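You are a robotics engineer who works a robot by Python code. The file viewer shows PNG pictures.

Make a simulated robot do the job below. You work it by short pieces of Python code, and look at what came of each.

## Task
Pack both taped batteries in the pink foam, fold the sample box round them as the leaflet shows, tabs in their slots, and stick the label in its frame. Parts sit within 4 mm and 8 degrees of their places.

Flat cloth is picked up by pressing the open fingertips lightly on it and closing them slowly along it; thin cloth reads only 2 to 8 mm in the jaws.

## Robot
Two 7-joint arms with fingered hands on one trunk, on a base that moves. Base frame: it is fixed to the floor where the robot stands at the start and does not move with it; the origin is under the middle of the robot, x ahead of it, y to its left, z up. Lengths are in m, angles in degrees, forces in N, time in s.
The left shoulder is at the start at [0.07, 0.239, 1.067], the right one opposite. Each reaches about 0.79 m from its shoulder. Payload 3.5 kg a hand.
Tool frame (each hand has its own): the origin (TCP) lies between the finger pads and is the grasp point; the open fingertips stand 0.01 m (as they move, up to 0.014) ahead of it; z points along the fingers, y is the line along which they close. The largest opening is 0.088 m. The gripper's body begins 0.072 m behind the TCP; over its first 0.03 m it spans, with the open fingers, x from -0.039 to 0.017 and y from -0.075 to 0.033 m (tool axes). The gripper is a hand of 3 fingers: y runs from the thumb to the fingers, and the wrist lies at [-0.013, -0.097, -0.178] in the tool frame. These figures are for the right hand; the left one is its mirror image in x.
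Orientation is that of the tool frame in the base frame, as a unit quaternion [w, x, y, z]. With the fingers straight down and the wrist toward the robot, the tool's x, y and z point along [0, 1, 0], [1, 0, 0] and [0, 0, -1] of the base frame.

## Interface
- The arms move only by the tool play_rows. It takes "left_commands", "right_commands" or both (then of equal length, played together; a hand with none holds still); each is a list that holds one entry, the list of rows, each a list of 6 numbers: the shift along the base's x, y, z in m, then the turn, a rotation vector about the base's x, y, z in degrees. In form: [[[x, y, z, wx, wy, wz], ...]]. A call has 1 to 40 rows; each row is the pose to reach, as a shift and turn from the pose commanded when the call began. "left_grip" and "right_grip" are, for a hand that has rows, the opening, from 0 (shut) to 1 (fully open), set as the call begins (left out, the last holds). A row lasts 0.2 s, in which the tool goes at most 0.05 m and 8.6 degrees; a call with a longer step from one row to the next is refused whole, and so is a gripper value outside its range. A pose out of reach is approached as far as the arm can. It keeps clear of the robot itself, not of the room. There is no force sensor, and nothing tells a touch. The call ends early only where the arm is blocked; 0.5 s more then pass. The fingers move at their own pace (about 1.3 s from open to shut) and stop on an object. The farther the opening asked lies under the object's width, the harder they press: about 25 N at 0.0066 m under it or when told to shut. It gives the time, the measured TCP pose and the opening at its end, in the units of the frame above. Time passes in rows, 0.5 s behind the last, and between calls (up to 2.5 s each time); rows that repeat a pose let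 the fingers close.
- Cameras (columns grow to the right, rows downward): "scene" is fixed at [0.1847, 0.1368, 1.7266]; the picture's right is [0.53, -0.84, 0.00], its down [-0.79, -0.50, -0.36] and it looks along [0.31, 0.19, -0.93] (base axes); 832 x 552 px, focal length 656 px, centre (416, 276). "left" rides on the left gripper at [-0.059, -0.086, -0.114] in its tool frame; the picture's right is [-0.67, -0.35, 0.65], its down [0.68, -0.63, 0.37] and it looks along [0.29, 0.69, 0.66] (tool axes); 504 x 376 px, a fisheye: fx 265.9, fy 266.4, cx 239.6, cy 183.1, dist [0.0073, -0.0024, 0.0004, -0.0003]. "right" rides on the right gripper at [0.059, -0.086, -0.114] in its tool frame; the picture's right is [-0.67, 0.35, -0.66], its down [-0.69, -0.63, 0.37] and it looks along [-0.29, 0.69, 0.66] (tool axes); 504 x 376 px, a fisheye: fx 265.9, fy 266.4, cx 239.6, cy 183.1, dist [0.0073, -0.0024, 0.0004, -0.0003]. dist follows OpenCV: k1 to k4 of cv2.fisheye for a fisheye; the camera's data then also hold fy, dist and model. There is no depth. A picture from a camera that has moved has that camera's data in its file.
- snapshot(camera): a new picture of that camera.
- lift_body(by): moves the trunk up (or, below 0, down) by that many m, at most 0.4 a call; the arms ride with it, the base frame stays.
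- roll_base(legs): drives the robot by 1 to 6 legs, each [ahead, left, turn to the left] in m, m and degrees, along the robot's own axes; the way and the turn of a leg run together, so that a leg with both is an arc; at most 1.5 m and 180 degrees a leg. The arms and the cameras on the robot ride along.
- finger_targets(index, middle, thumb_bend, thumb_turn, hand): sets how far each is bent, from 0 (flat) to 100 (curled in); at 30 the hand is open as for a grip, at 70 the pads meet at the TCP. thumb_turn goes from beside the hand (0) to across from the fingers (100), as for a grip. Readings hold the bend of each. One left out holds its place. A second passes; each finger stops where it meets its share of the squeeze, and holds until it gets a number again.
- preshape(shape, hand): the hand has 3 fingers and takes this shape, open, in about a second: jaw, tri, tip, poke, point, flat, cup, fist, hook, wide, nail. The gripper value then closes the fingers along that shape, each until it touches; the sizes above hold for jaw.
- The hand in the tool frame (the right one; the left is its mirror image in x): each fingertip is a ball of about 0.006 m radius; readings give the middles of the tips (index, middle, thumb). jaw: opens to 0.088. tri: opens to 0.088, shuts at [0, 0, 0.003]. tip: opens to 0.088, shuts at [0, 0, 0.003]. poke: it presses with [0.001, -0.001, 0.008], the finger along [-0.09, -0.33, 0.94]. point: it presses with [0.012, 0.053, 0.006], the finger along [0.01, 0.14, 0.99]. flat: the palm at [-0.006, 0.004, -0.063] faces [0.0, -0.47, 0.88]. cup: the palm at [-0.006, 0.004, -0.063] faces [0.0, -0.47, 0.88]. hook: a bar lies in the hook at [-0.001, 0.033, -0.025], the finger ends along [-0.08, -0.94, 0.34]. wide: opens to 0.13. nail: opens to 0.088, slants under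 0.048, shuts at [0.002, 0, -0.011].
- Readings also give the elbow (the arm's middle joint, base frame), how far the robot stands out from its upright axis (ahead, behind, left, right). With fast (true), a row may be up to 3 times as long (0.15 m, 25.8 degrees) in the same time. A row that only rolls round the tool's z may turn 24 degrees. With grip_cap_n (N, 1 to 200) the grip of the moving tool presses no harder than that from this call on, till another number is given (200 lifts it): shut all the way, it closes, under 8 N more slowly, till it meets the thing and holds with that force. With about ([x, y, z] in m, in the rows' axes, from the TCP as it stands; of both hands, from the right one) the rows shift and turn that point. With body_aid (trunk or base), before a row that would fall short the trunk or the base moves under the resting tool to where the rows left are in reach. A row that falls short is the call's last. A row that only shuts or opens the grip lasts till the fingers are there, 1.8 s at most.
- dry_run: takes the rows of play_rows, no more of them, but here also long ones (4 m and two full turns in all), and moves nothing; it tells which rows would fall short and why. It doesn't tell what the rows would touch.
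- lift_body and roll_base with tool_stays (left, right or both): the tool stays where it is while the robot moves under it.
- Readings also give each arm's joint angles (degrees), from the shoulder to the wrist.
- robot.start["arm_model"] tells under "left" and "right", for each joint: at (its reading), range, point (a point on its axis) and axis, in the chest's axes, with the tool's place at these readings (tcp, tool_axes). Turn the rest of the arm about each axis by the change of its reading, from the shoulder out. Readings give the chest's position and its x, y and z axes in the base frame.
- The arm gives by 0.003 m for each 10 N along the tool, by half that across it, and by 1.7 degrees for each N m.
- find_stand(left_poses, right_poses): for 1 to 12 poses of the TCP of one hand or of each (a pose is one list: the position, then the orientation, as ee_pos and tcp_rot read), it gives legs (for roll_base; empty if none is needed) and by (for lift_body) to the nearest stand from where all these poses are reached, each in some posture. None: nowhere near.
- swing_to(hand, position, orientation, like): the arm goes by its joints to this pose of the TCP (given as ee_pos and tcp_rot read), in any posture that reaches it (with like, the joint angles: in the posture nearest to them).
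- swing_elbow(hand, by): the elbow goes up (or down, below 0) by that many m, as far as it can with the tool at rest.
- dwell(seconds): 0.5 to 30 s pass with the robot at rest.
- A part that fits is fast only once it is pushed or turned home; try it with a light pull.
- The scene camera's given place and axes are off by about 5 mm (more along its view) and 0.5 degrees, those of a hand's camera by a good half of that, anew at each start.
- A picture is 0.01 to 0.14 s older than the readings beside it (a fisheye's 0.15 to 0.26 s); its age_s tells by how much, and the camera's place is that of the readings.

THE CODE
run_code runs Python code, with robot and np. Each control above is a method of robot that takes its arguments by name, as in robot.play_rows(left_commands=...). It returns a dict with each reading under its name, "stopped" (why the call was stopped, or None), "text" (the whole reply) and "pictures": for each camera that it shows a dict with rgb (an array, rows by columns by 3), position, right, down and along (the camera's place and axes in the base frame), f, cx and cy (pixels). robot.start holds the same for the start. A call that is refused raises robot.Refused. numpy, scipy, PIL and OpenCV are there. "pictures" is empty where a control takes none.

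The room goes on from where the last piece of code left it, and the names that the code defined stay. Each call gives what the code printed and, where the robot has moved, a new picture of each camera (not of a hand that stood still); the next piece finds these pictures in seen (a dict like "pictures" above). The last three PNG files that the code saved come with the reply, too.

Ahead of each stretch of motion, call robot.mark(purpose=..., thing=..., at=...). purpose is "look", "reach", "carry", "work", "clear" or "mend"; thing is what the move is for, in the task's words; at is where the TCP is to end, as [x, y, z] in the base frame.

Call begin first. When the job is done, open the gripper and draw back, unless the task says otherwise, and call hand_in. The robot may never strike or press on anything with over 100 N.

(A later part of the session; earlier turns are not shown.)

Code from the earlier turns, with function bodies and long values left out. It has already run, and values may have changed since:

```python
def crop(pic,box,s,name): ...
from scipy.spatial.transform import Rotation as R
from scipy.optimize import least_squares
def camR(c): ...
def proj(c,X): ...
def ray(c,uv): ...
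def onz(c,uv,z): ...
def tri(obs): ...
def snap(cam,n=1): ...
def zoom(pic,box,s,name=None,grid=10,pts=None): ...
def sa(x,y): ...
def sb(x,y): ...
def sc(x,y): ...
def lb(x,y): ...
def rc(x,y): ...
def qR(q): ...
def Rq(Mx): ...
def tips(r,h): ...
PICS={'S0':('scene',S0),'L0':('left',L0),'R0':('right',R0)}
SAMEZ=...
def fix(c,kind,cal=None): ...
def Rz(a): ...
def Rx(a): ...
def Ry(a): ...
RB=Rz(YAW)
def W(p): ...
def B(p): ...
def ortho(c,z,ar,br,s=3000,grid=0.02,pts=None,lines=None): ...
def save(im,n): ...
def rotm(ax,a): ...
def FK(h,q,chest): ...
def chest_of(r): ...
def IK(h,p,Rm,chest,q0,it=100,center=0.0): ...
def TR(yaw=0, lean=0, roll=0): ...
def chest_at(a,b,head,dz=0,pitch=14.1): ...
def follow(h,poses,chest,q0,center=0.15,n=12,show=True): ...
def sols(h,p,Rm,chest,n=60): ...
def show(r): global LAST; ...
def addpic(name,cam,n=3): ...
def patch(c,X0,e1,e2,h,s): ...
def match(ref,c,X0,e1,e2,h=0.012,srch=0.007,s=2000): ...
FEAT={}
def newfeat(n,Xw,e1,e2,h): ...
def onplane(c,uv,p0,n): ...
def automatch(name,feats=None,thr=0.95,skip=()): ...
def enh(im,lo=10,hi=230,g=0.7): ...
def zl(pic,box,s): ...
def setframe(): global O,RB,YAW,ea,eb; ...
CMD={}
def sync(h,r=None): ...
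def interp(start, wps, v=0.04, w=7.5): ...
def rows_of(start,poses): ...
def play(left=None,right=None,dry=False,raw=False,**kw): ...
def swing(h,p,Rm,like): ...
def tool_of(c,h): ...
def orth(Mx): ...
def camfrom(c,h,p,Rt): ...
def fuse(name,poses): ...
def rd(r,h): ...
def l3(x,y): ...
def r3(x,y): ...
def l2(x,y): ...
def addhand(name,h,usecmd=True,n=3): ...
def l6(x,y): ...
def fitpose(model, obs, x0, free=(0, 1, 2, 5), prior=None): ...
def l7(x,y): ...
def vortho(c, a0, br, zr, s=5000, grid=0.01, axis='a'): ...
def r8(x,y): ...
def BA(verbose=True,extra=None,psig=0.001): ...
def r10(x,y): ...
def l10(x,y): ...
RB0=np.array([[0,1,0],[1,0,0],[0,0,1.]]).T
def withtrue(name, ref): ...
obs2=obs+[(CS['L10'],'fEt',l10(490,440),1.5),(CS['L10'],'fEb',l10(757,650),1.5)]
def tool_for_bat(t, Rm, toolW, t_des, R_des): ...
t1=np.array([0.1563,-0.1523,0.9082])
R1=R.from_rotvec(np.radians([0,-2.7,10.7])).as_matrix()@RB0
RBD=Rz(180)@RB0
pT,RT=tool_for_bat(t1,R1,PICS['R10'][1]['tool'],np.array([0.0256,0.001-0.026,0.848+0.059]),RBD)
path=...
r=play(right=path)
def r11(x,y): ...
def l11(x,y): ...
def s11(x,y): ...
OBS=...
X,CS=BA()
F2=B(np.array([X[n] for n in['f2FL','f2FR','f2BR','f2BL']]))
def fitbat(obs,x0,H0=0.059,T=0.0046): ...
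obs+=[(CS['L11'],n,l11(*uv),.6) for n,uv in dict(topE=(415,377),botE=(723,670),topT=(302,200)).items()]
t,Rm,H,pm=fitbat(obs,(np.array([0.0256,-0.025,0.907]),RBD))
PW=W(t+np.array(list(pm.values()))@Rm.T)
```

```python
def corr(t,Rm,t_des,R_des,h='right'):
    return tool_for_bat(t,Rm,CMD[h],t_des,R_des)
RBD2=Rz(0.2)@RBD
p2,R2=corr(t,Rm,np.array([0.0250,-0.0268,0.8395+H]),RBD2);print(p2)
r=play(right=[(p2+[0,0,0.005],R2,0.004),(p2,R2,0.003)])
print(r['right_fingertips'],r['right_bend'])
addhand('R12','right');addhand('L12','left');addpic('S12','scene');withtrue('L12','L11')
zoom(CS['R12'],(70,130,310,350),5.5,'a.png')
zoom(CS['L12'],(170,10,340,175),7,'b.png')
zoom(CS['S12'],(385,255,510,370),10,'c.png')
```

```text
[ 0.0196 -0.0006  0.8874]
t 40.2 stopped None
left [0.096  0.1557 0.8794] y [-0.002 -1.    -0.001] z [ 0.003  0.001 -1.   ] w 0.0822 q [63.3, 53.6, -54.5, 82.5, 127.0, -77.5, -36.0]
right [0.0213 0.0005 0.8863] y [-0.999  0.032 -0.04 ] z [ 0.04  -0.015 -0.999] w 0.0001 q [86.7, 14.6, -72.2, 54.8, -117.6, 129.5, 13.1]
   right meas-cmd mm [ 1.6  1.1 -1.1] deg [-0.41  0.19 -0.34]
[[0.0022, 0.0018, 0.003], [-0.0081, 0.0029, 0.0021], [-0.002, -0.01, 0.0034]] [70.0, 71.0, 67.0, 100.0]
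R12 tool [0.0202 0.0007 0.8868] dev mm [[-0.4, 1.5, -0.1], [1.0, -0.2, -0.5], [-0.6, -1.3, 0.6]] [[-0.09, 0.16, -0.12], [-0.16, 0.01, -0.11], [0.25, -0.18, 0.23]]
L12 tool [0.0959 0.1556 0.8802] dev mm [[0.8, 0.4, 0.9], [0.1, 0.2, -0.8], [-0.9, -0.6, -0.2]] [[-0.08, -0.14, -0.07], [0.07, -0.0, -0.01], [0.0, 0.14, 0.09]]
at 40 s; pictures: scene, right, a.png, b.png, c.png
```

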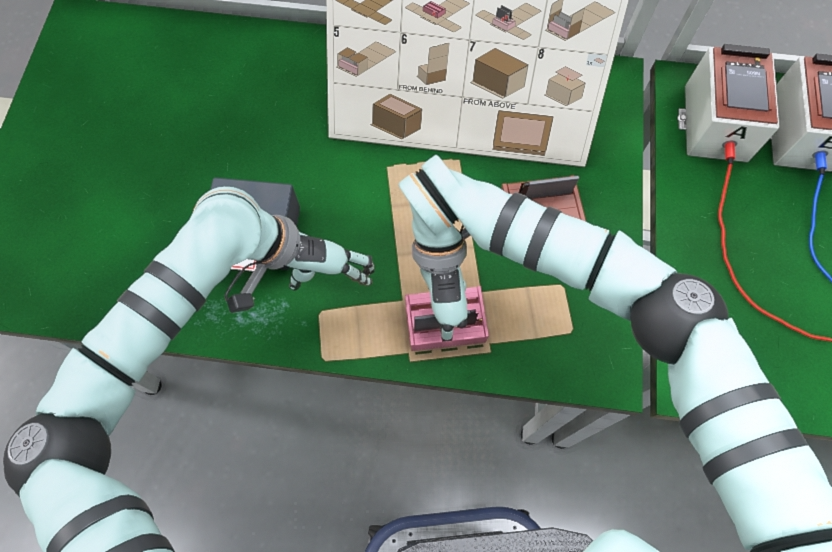

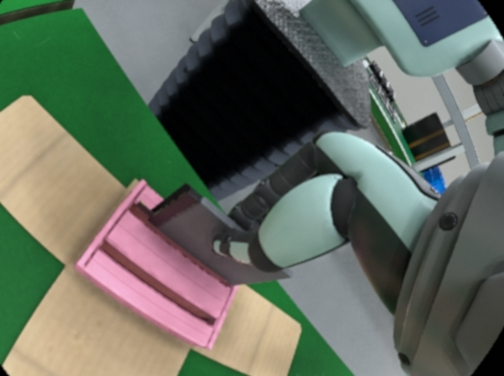

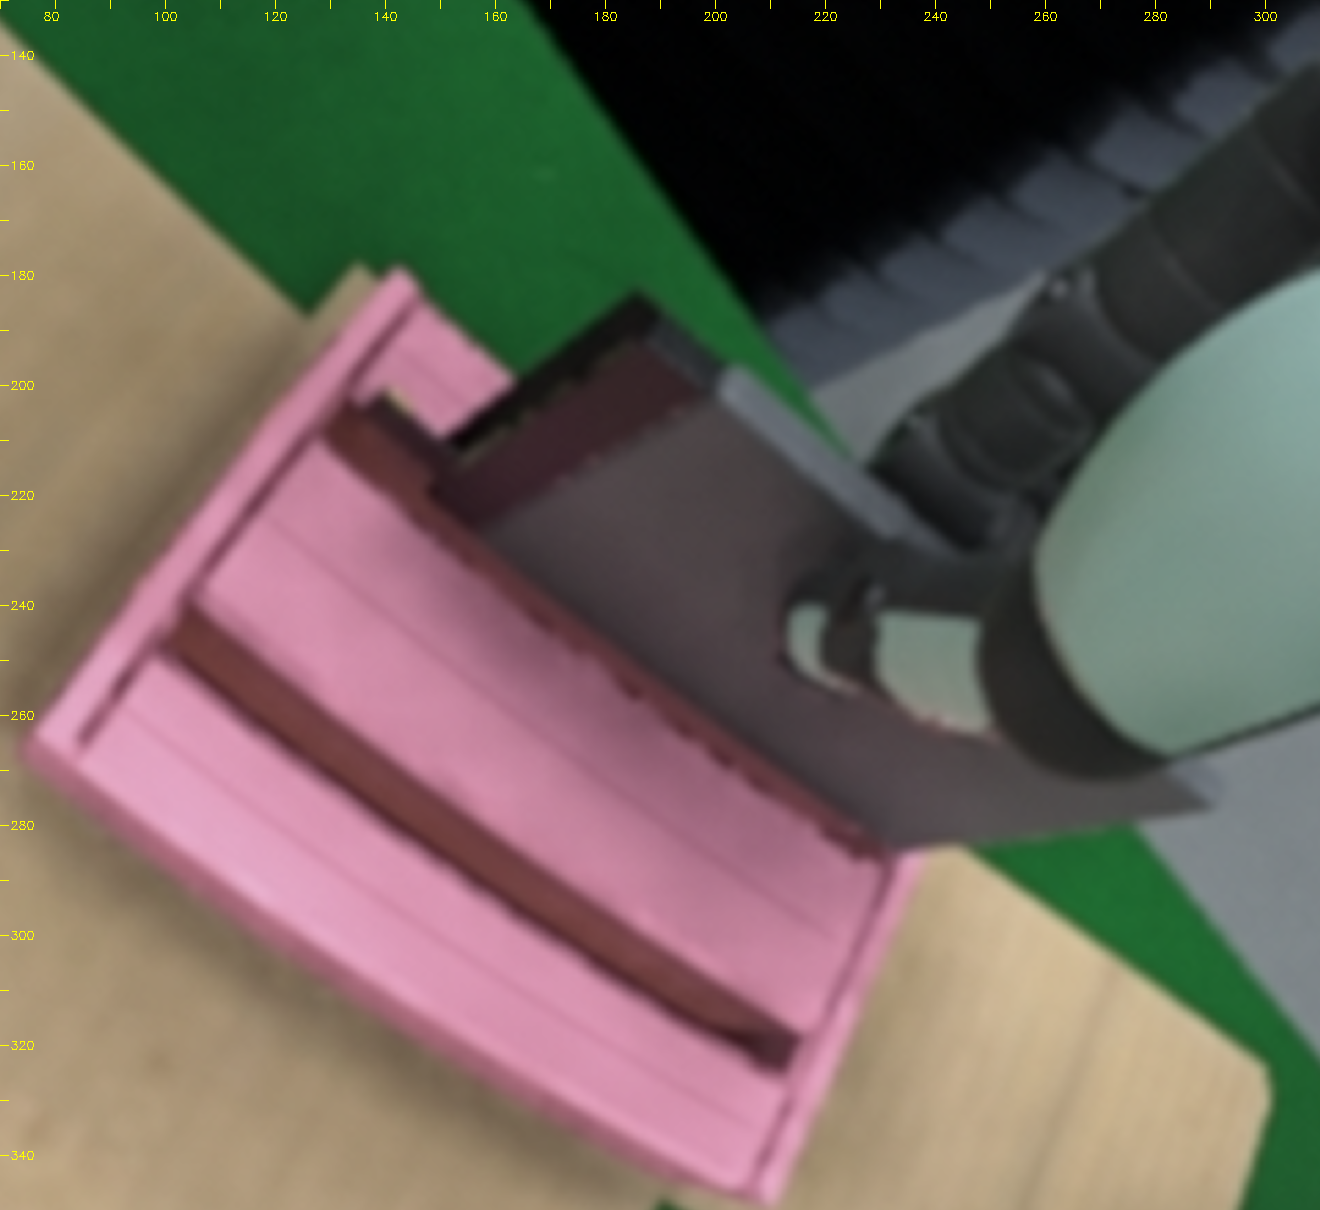

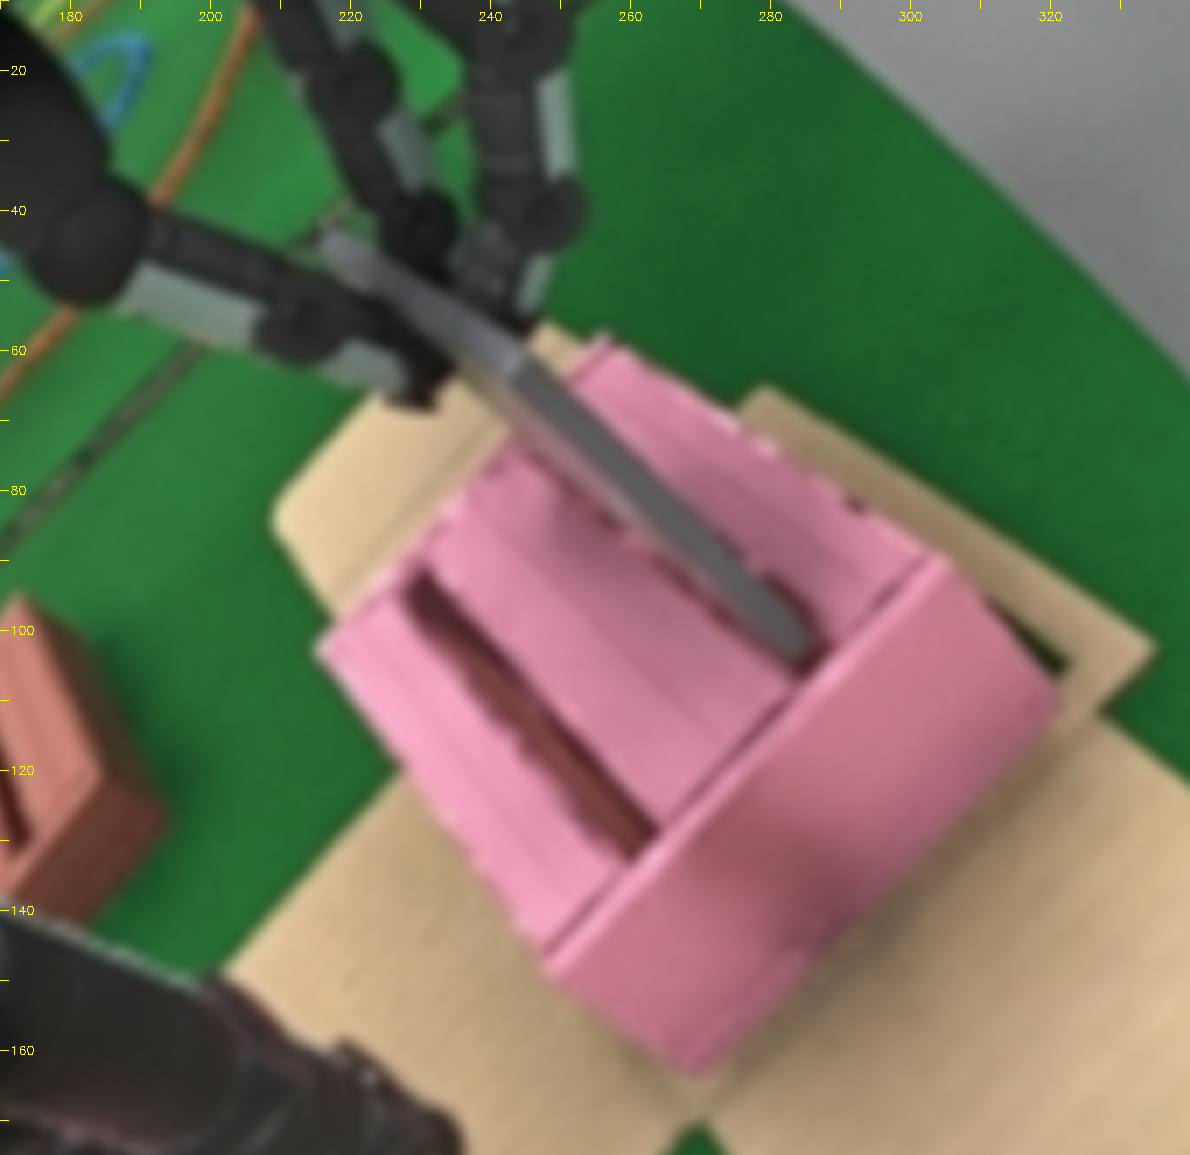

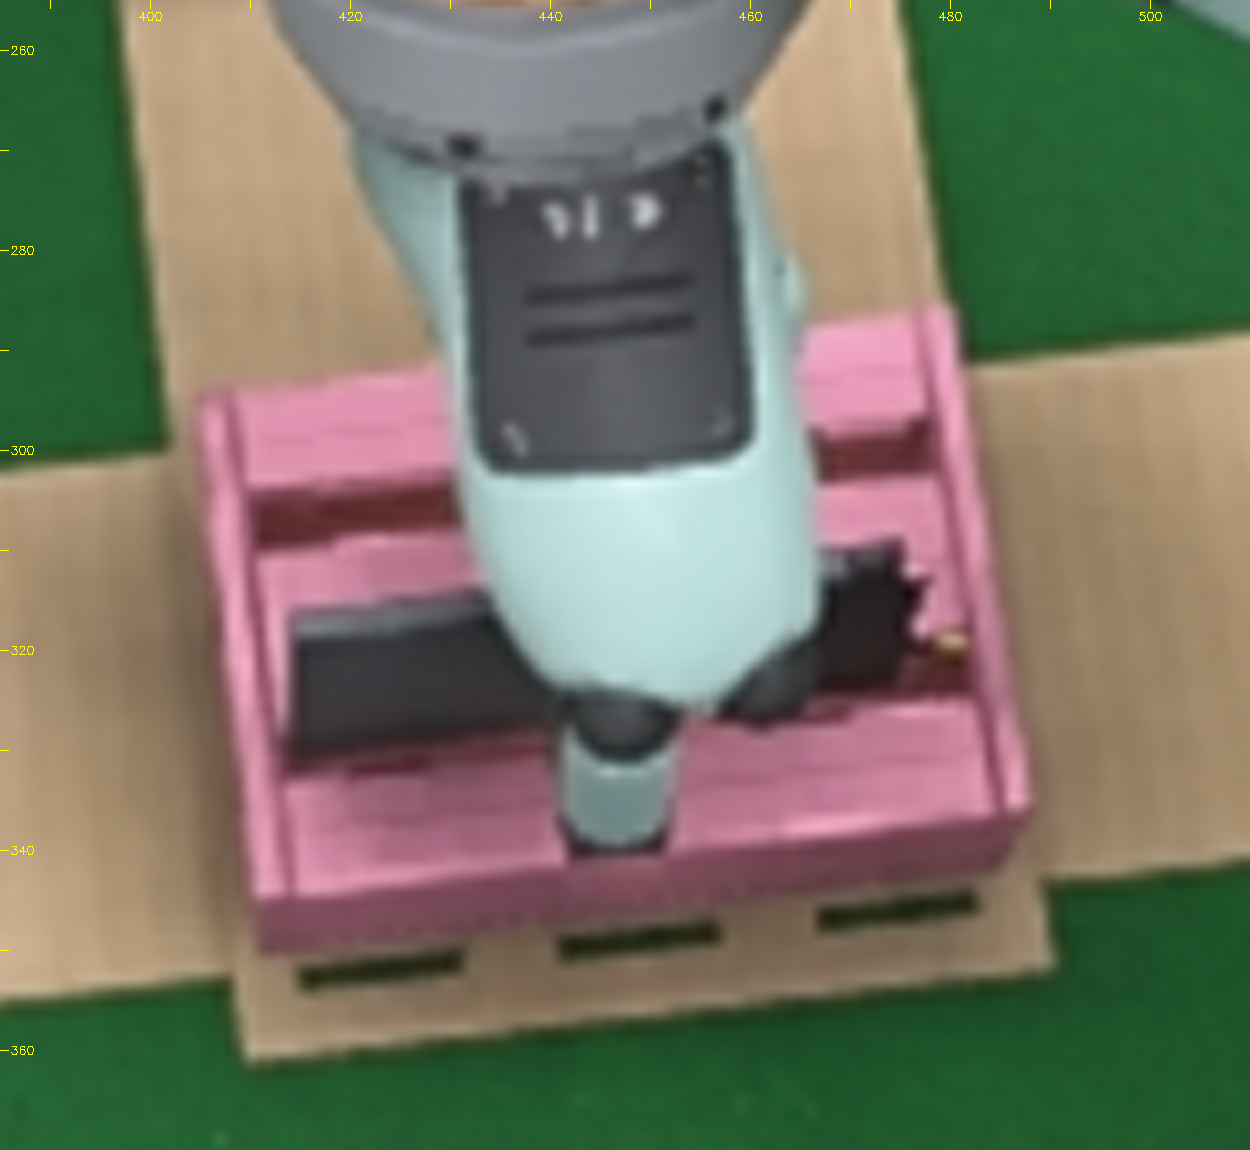

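```python
p3=p2+[-0.0005,-0.0004,0]
r=play(right=[(p3+[0,0,-0.002],R2,0.002),(p3+[0,0,-0.020],R2,0.003)])
print(r['right_fingertips'],r['right_bend'])
addhand('R13','right');addhand('L13','left');addpic('S13','scene');withtrue('L13','L11')
zoom(CS['R13'],(70,130,310,350),5.5,'a.png')
zoom(CS['L13'],(170,10,340,175),7,'b.png')
zoom(CS['S13'],(385,255,510,370),10,'c.png')
```

```text
t 42.3 stopped None
left [0.096  0.1559 0.8793] y [ 0.    -1.    -0.001] z [ 0.004  0.001 -1.   ] w 0.0822 q [63.3, 53.6, -54.5, 82.5, 127.0, -77.5, -36.0]
right [ 0.0208 -0.0008  0.8667] y [-0.999  0.032 -0.04 ] z [ 0.04  -0.015 -0.999] w 0.0 q [85.0, 13.6, -72.9, 53.1, -117.9, 127.5, 12.7]
   right meas-cmd mm [ 1.6  0.2 -0.7] deg [-0.41  0.19 -0.34]
[[0.0048, 0.0037, 0.004], [-0.0082, 0.0054, 0.0019], [0.0001, -0.0079, 0.002]] [68.0, 71.0, 68.0, 100.0]
R13 tool [ 0.0198 -0.0004  0.8664] dev mm [[-0.3, 0.9, -1.3], [1.0, -0.3, 0.3], [-0.7, -0.6, 1.0]] [[-0.02, 0.16, -0.08], [-0.19, 0.02, -0.13], [0.22, -0.17, 0.21]]
L13 tool [0.0959 0.1557 0.8801] dev mm [[0.8, 0.4, 1.0], [0.1, 0.2, -0.8], [-0.9, -0.7, -0.1]] [[-0.07, -0.1, -0.1], [0.05, -0.08, 0.05], [0.02, 0.18, 0.05]]
at 42 s; pictures: scene, right, a.png, b.png, c.png
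```

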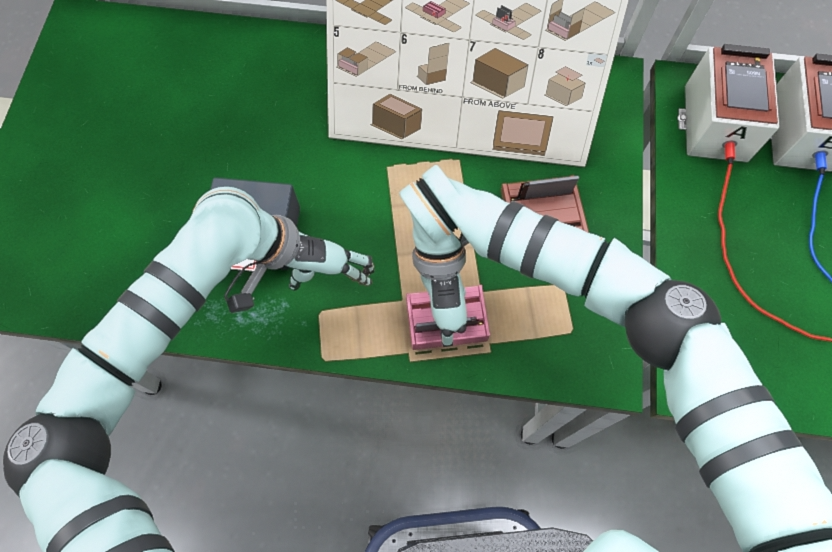

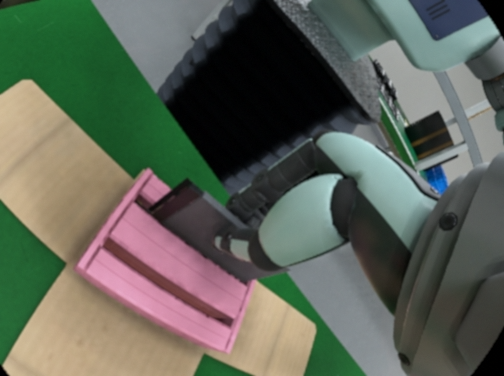

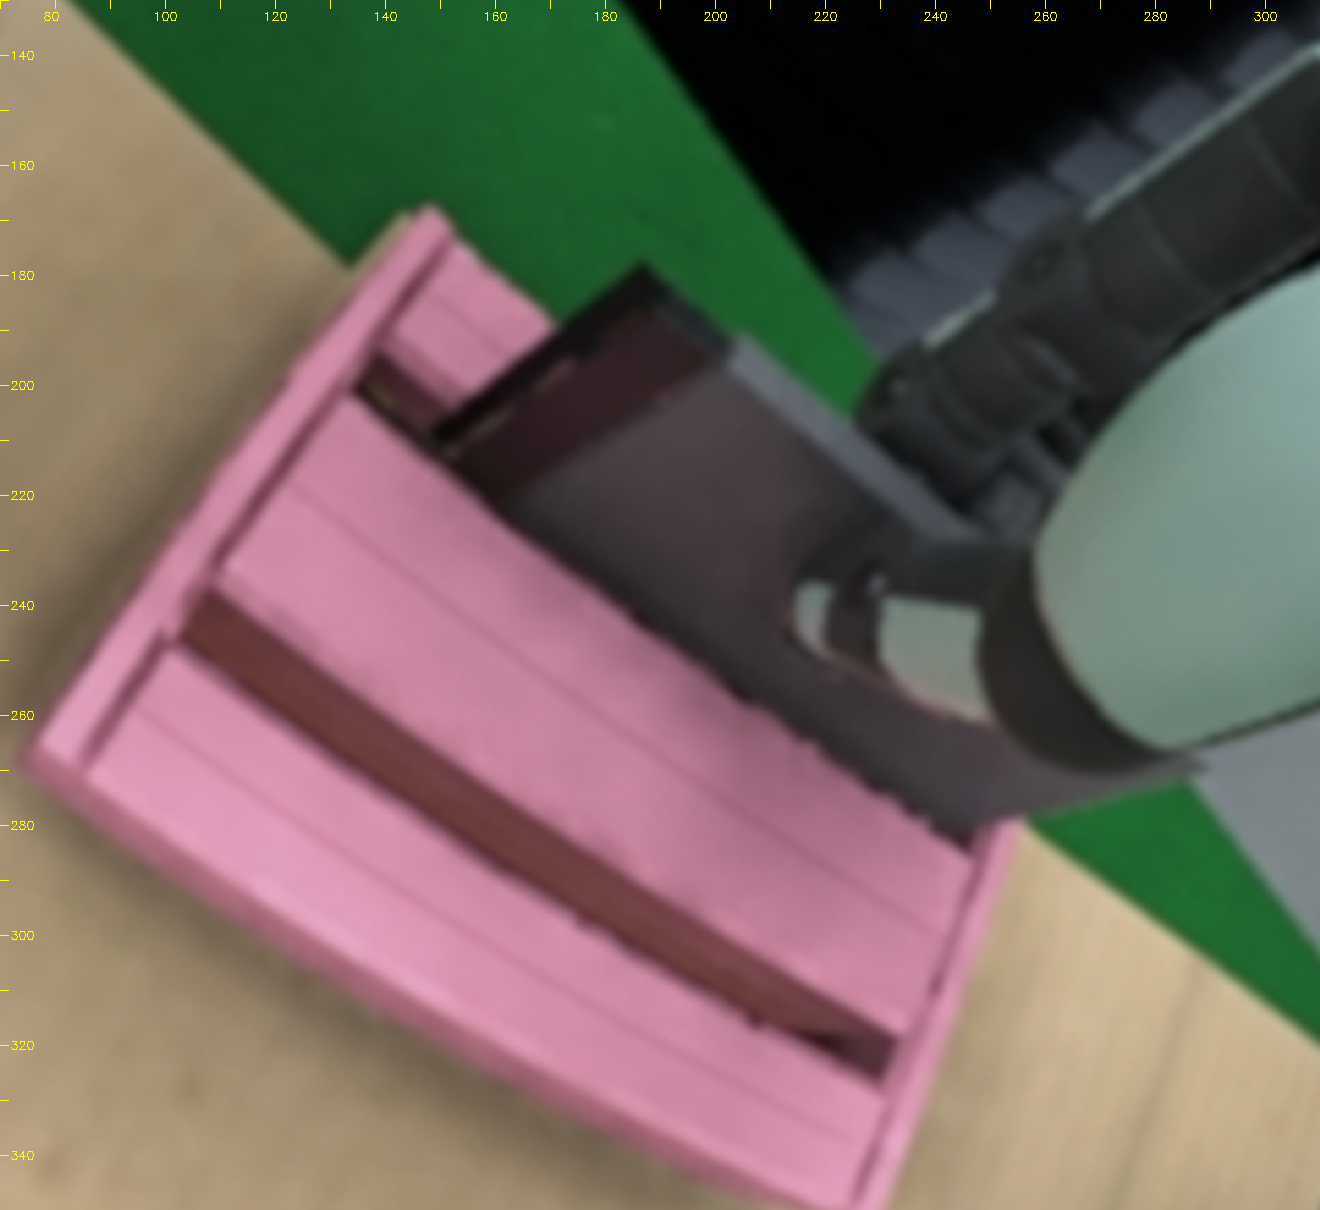

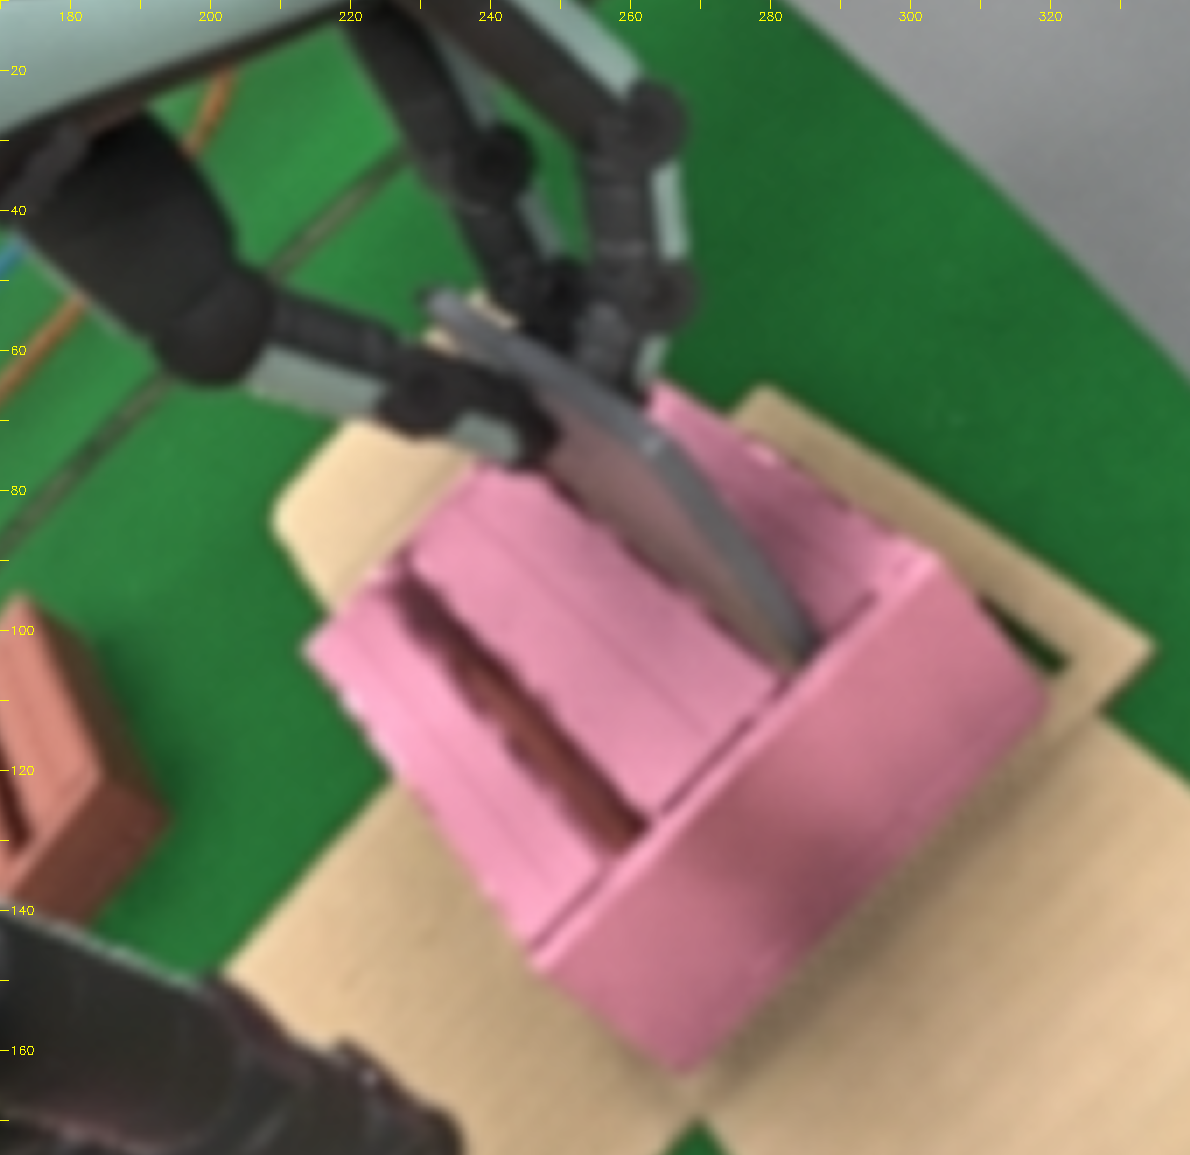

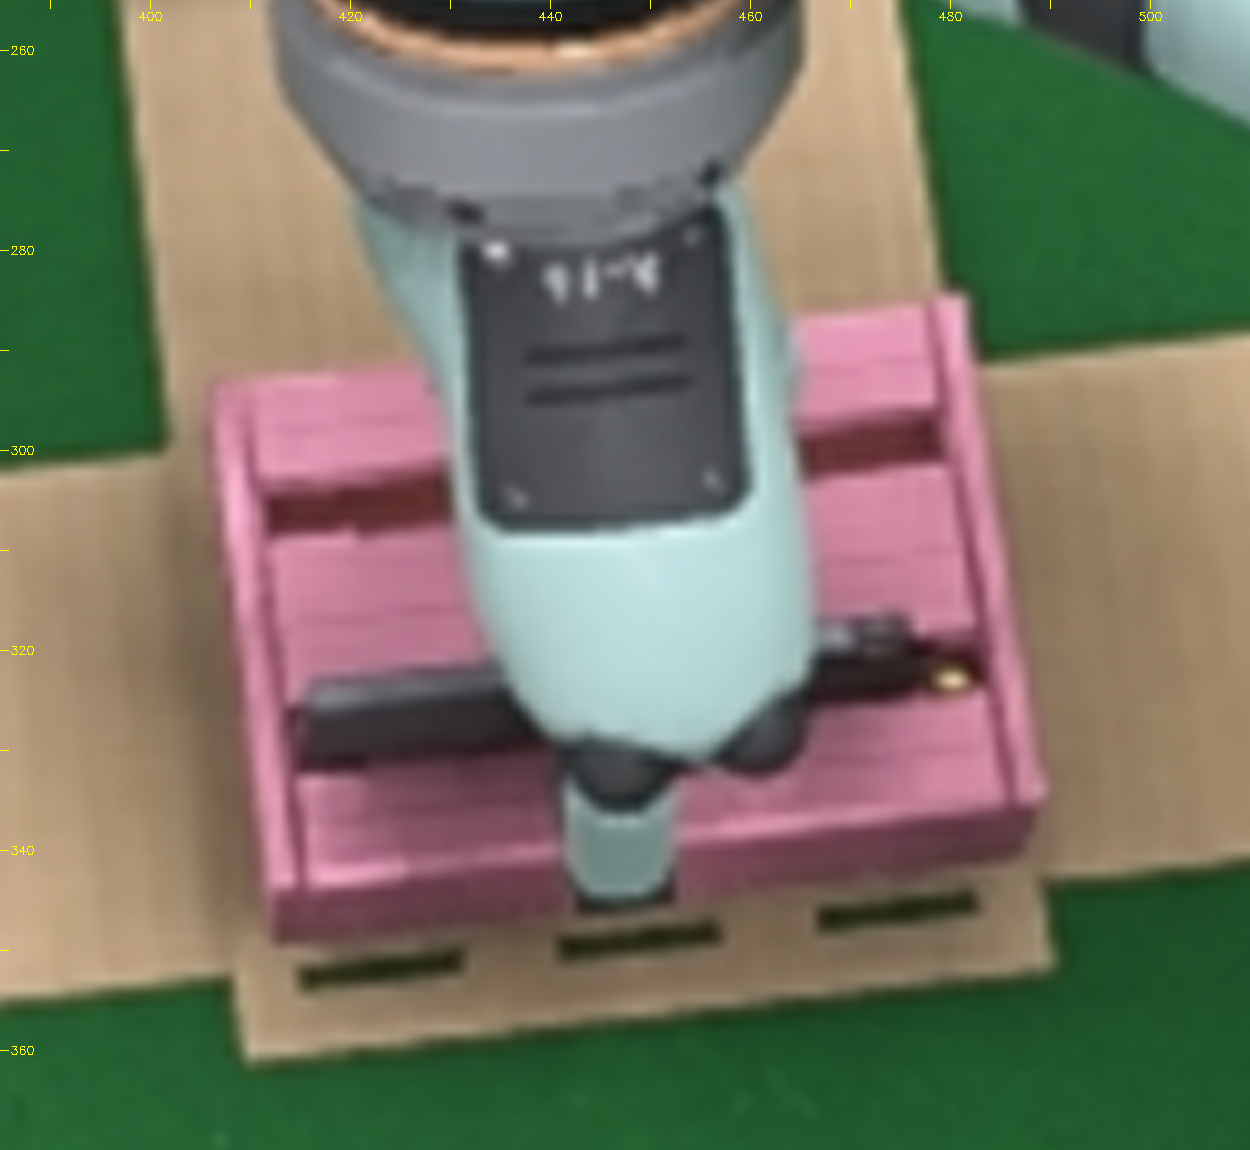

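```python
def r13(x,y): return (70+x/5.5,130+y/5.5)
def pnp(name,pts,sig=0.001):
    # refine one hand picture on known world points
    c0=fix(PICS[name][1],PICS[name][0])
    def f(d):
        c=fix(c0,None,d);return np.concatenate([(proj(c,Xw)-uv)/0.5 for Xw,uv in pts]+[d[:3]/sig,d[3:]/0.0015])
    s=least_squares(f,np.zeros(6),x_scale=1e-3);CS[name]=fix(c0,None,s.x);print(name,'pnp shift',np.round((CS[name]['position']-c0['position'])@RB*1000,1),'res',np.round(s.fun[:-6]*0.5,1))
def autopts(name,feats,thr=0.96):
    out=[]
    for n in feats:
        e1,e2,h=FEAT[n];uv0=[o[2] for o in OBS if o[0]=='S0' and o[1]==n][0];X0=onplane(CS['S0'],uv0,X[n],np.cross(e1,e2))
        m=match(CS['S0'],CS[name],X0,e1,e2,h)
        if m is not None and m[1]>thr: out.append((X[n],proj(CS[name],X0+m[0][0]*e1+m[0][1]*e2)))
    return out
pnp('R13',autopts('R13',['wLb','wLf','wRf']))
FM={'FRt':(-.0381,-.0551,0),'FLt':(-.0381,.0551,0),'BRt':(.0381,-.0551,0),'BLt':(.0381,.0551,0),'FRb':(-.0381,-.0551,-.034),'FLb':(-.0381,.0551,-.034),'BLb':(.0381,.0551,-.034)}
ob=[(CS['S13'],n,s11(*uv)) for n,uv in dict(BLt=(214,382),BRt=(966,293),FRt=(1048,797),FLt=(271,888)).items()]+[(CS['L13'],n,l11(*uv)) for n,uv in dict(BRt=(300,650),BLt=(534,964),FLt=(932,554),BLb=(683,1075),FLb=(1050,704)).items()]+[(CS['R13'],'FRt',r13(431,202))]
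print(fitpose(FM,ob,[0.042,0,0.8385,0,0,0],free=range(6)))
obs=[(CS['R13'],n,r13(*uv),.5) for n,uv in dict(topT=(735,349),fTt=(726,366),fEt=(1208,771)).items()]
obs+=[(CS['S13'],n,s11(*uv),.5) for n,uv in dict(topE=(312,692),topT=(851,634),gold=(952,679)).items()]
obs+=[(CS['L13'],n,l11(*uv),.6) for n,uv in dict(topE=(652,442),topT=(440,300)).items()]
t,Rm,H,pm=fitbat(obs,(np.array([0.0256,-0.025,0.877]),RBD),H0=0.0574)
PW=W(t+np.array(list(pm.values()))@Rm.T)
zoom(CS['L13'],(170,10,340,175),7,'b.png',pts=proj(CS['L13'],PW))
save(np.hstack([vortho(CS[n],0.048,(0.0,0.06),(0.81,0.91),8000,0.01,'b') for n in('L12','L13')]),'a.png')
```

```text
R13 pnp shift [-0.1  0.5  0.7] res [0.3 0. ]
res [-0.4 -0.2 -0.3 -0.3  0.4 -0.1  0.8  0.5  0.6  0.2 -0.4  0.4  0.3 -0.1 -0.6  0.5  0.3 -0.1  0.2 -0.4]
[ 0.0428 -0.0026  0.8384  0.9311 -1.285   0.7767]
res [-0.9 -0.7 -1.  -0.9  2.6  2.4 -1.2  2.4  0.1 -0.5  2.3 -0.2  1.5  0.3  0.   0.7] H 0.0574
t [ 0.0209 -0.0285  0.8767] rot deg [-0.19 -5.48  1.06] sd [0.28 0.17 0.38 0.34 1.06 0.3  2.  ]
{'botE': [0.025, 0.0463, 0.8192], 'tapeB': [0.0265, -0.0397, 0.8206], 'gold': [0.0257, -0.0491, 0.8315]}
at 42 s; pictures: b.png, a.png
```

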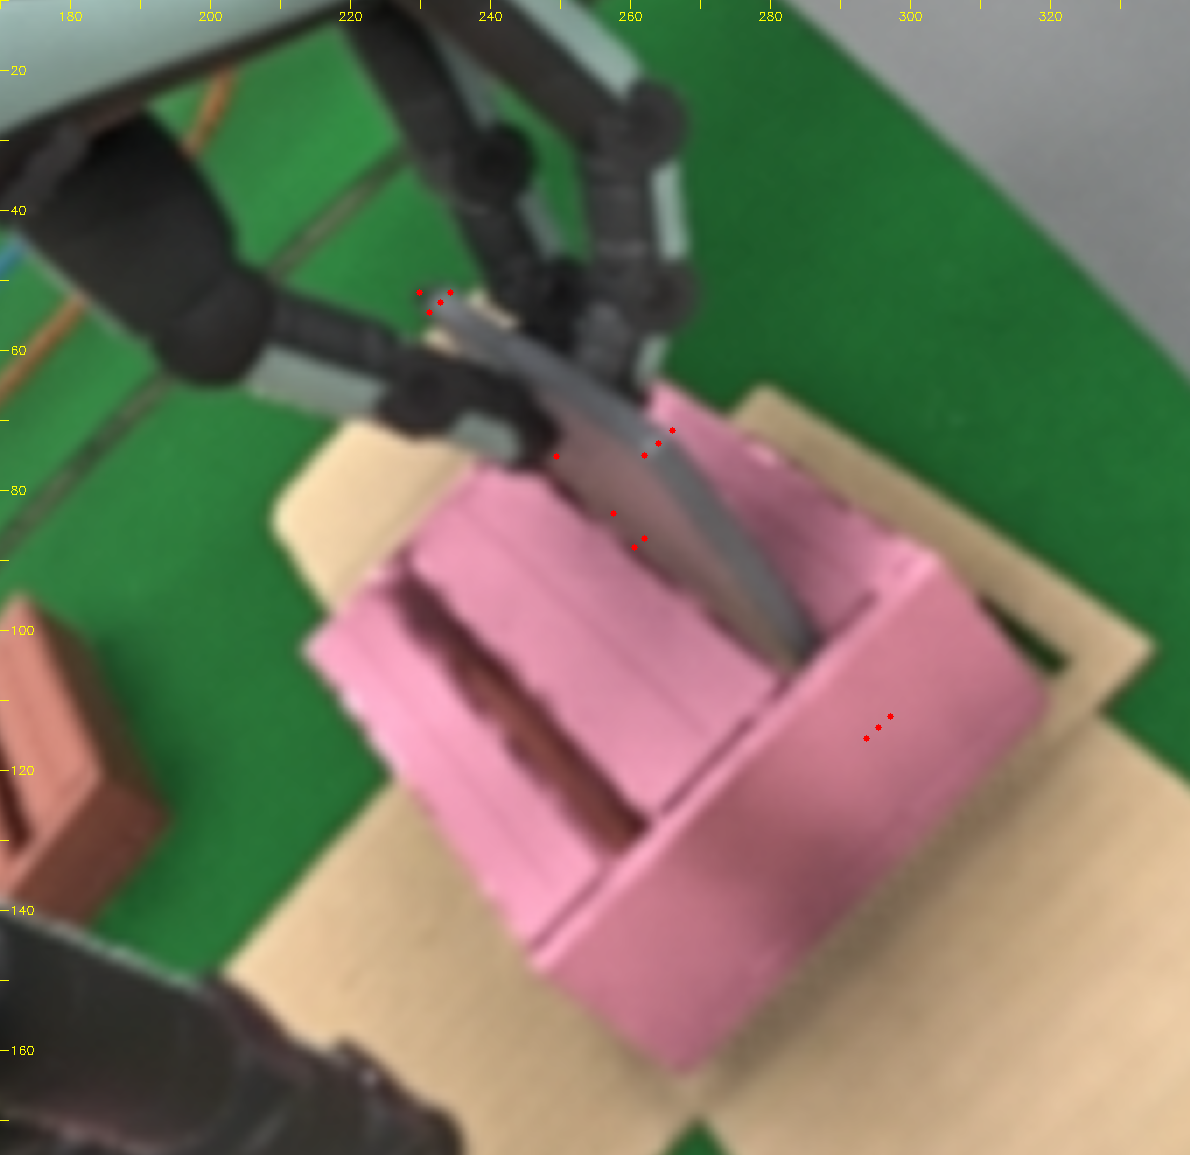

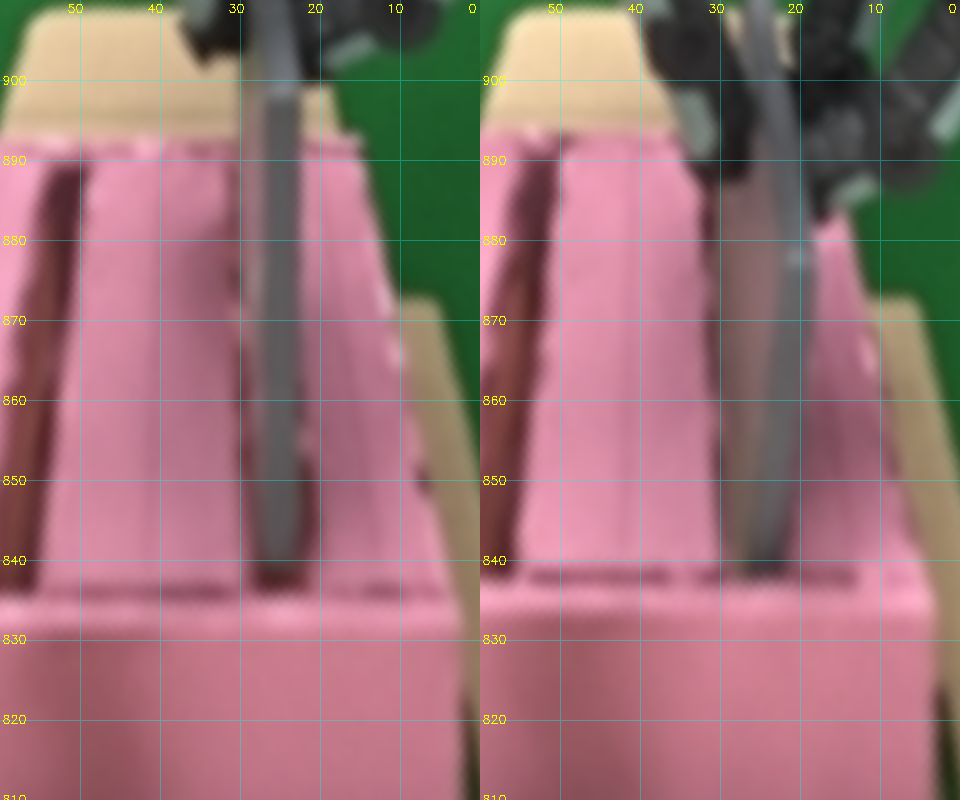

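```python
p4,R4=corr(t,Rm,np.array([0.0247,-0.0262,0.8755]),Rz(0.2)@RBD);print(p4)
r=play(right=[(p4,R4,0.002),(p4+[0,0,-0.005],R4,0.0017)])
print(r['right_fingertips'],r['right_bend'])
addhand('R14','right');addhand('L14','left');addpic('S14','scene');withtrue('L14','L11')
save(np.hstack([vortho(CS[n],0.048,(-0.015,0.09),(0.79,0.91),6000,0.01,'b') for n in('L11','L14')]),'a.png')
save(np.hstack([ortho(CS[n],0.8385,(-0.03,0.09),(-0.07,0.07),5000,grid=0.01) for n in('S10','S14')]),'c.png')
zoom(CS['R14'],(70,130,310,370),5,'b.png')
```

```text
[0.0224 0.0014 0.8665]
t 43.7 stopped None
left [0.0961 0.156  0.8793] y [-0.002 -1.     0.001] z [ 0.002 -0.001 -1.   ] w 0.0822 q [63.3, 53.6, -54.5, 82.5, 127.0, -77.5, -36.0]
right [0.0235 0.0024 0.8588] y [-0.998  0.039  0.058] z [-0.058 -0.007 -0.998] w 0.0 q [87.1, 8.2, -77.0, 39.3, -115.1, 133.0, 1.6]
   right meas-cmd mm [ 1.1  1.1 -2.7] deg [-0.13  0.34  0.16]
[[0.0023, 0.0045, 0.0042], [-0.0086, 0.0053, 0.0016], [0.0001, -0.0079, 0.002]] [68.0, 71.0, 68.0, 100.0]
R14 tool [0.0233 0.0021 0.8606] dev mm [[0.6, 0.5, 0.9], [0.2, 0.3, -1.8], [-0.8, -0.8, 0.9]] [[0.01, 0.18, 0.02], [-0.07, 0.08, 0.07], [0.06, -0.26, -0.09]]
L14 tool [0.0959 0.1557 0.8801] dev mm [[0.8, 0.4, 1.0], [0.1, 0.3, -0.8], [-0.9, -0.7, -0.1]] [[-0.04, -0.15, -0.06], [0.0, 0.02, -0.02], [0.04, 0.13, 0.08]]
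at 44 s; pictures: scene, right, a.png, c.png, b.png
```

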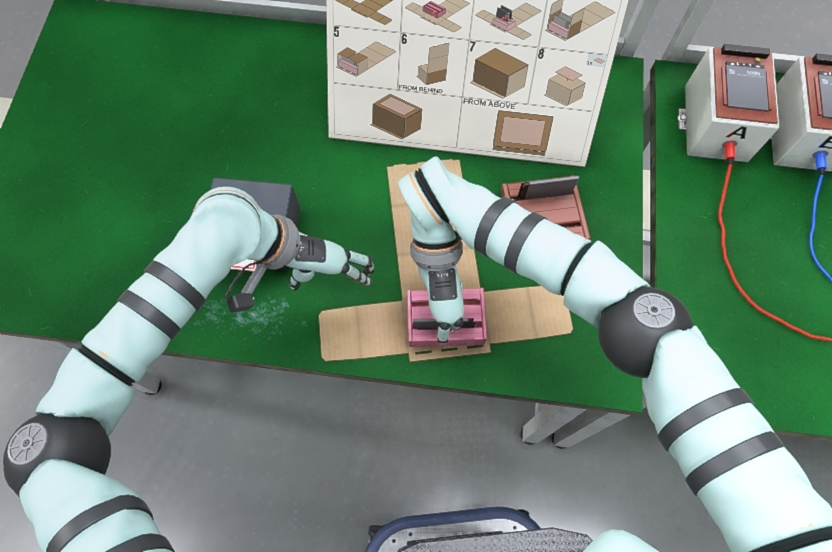

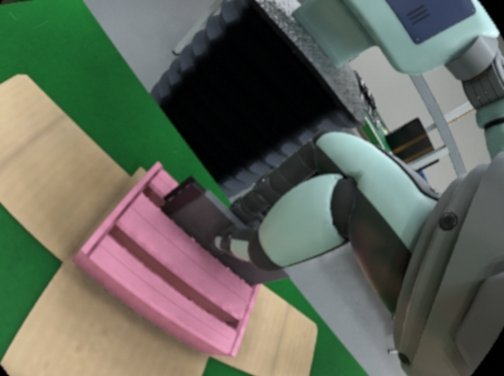

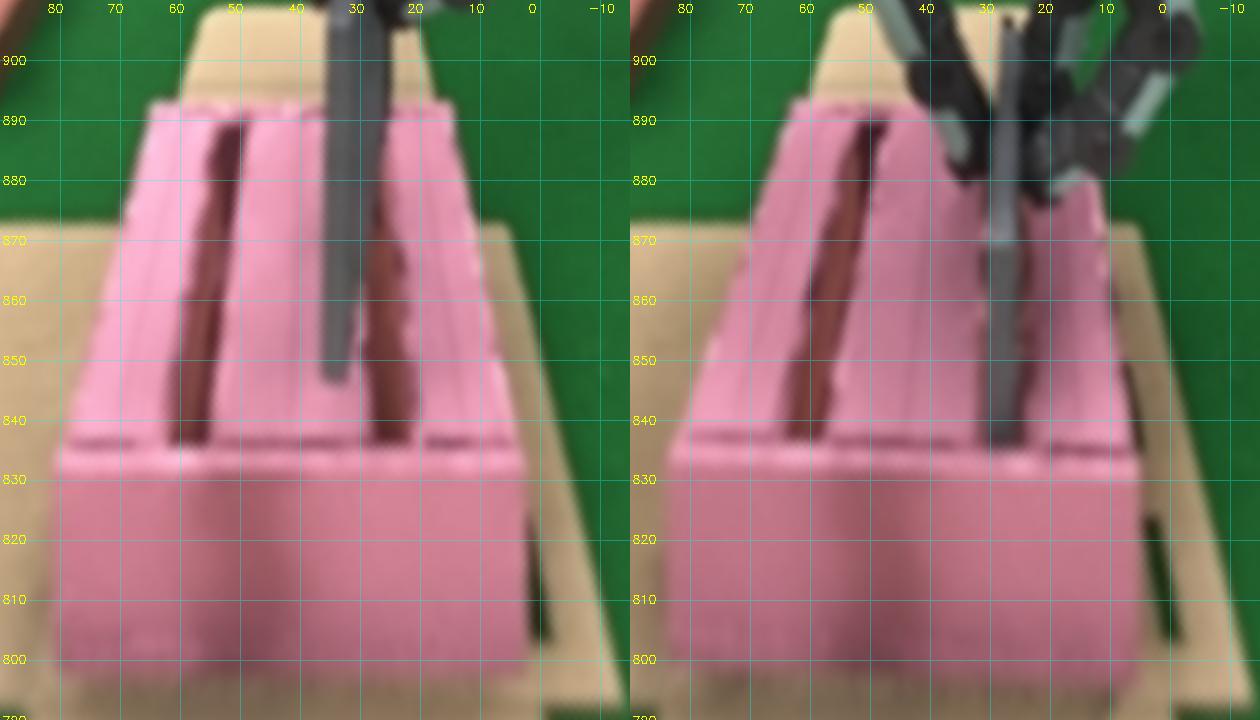

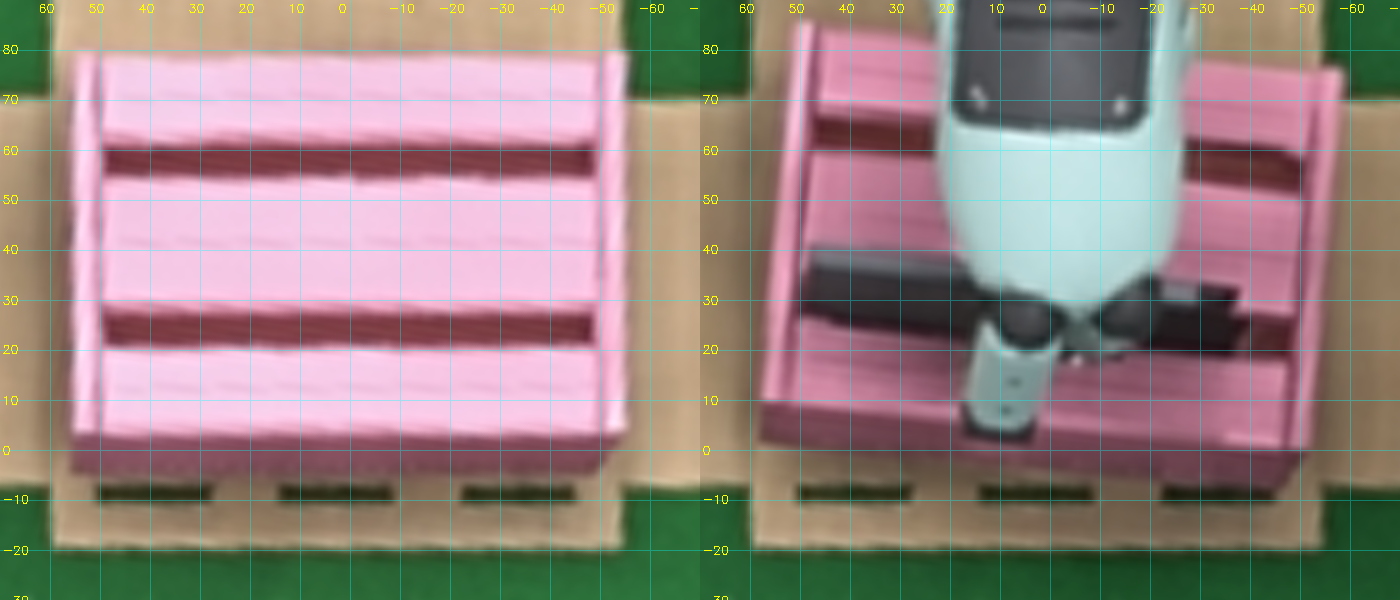

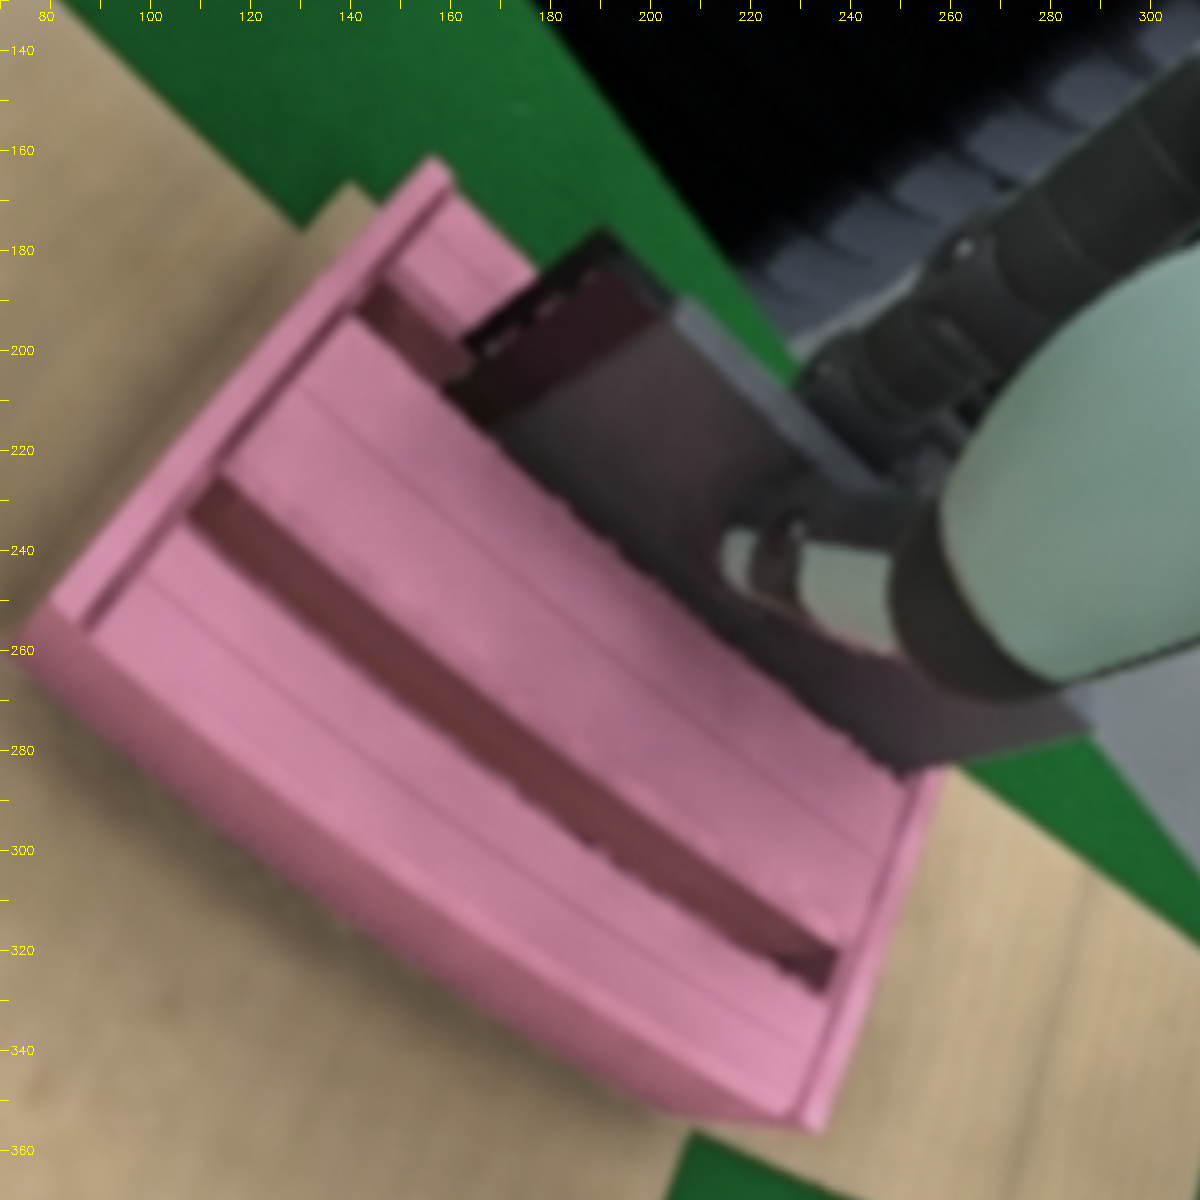

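```python
c=B(CMD['right'][0]);piv=np.array([0.0425,0.0,c[2]])
p5=piv+Rz(5.0)@(c-piv)+[-0.0007,0,0];R5=Rz(5.0)@CMD['right'][1]
r=play(right=[(p5,R5,0.001),(p5+[0,0,-0.0015],R5)])
print(r['right_fingertips'],r['right_bend'])
addpic('S15','scene');addhand('L15','left');withtrue('L15','L11')
save(np.hstack([vortho(CS[n],0.048,(-0.015,0.09),(0.79,0.91),6000,0.01,'b') for n in('L14','L15')]),'a.png')
save(np.hstack([ortho(CS[n],0.8385,(-0.03,0.09),(-0.07,0.07),5000,grid=0.01) for n in('S10','S15')]),'c.png')
```

```text
t 45.3 stopped None
left [0.096  0.1559 0.8793] y [ 0.    -1.     0.001] z [ 0.002 -0.001 -1.   ] w 0.0822 q [63.3, 53.6, -54.5, 82.5, 127.0, -77.5, -36.0]
right [0.0213 0.0012 0.8593] y [-0.997 -0.042  0.059] z [-0.058 -0.014 -0.998] w 0.0 q [88.3, 7.2, -80.1, 38.5, -115.4, 134.6, -3.8]
   right meas-cmd mm [-0.3  1.6 -0.7] deg [-0.28  0.35 -0.17]
[[0.0064, 0.0041, 0.0034], [-0.0098, 0.0049, 0.0018], [0.0007, -0.0074, 0.0017]] [69.0, 71.0, 68.0, 100.0]
L15 tool [0.0959 0.1557 0.8801] dev mm [[0.8, 0.5, 1.0], [0.1, 0.2, -0.8], [-0.9, -0.7, -0.1]] [[-0.04, -0.15, -0.1], [0.0, 0.02, 0.05], [0.04, 0.13, 0.05]]
at 45 s; pictures: scene, right, a.png, c.png
```

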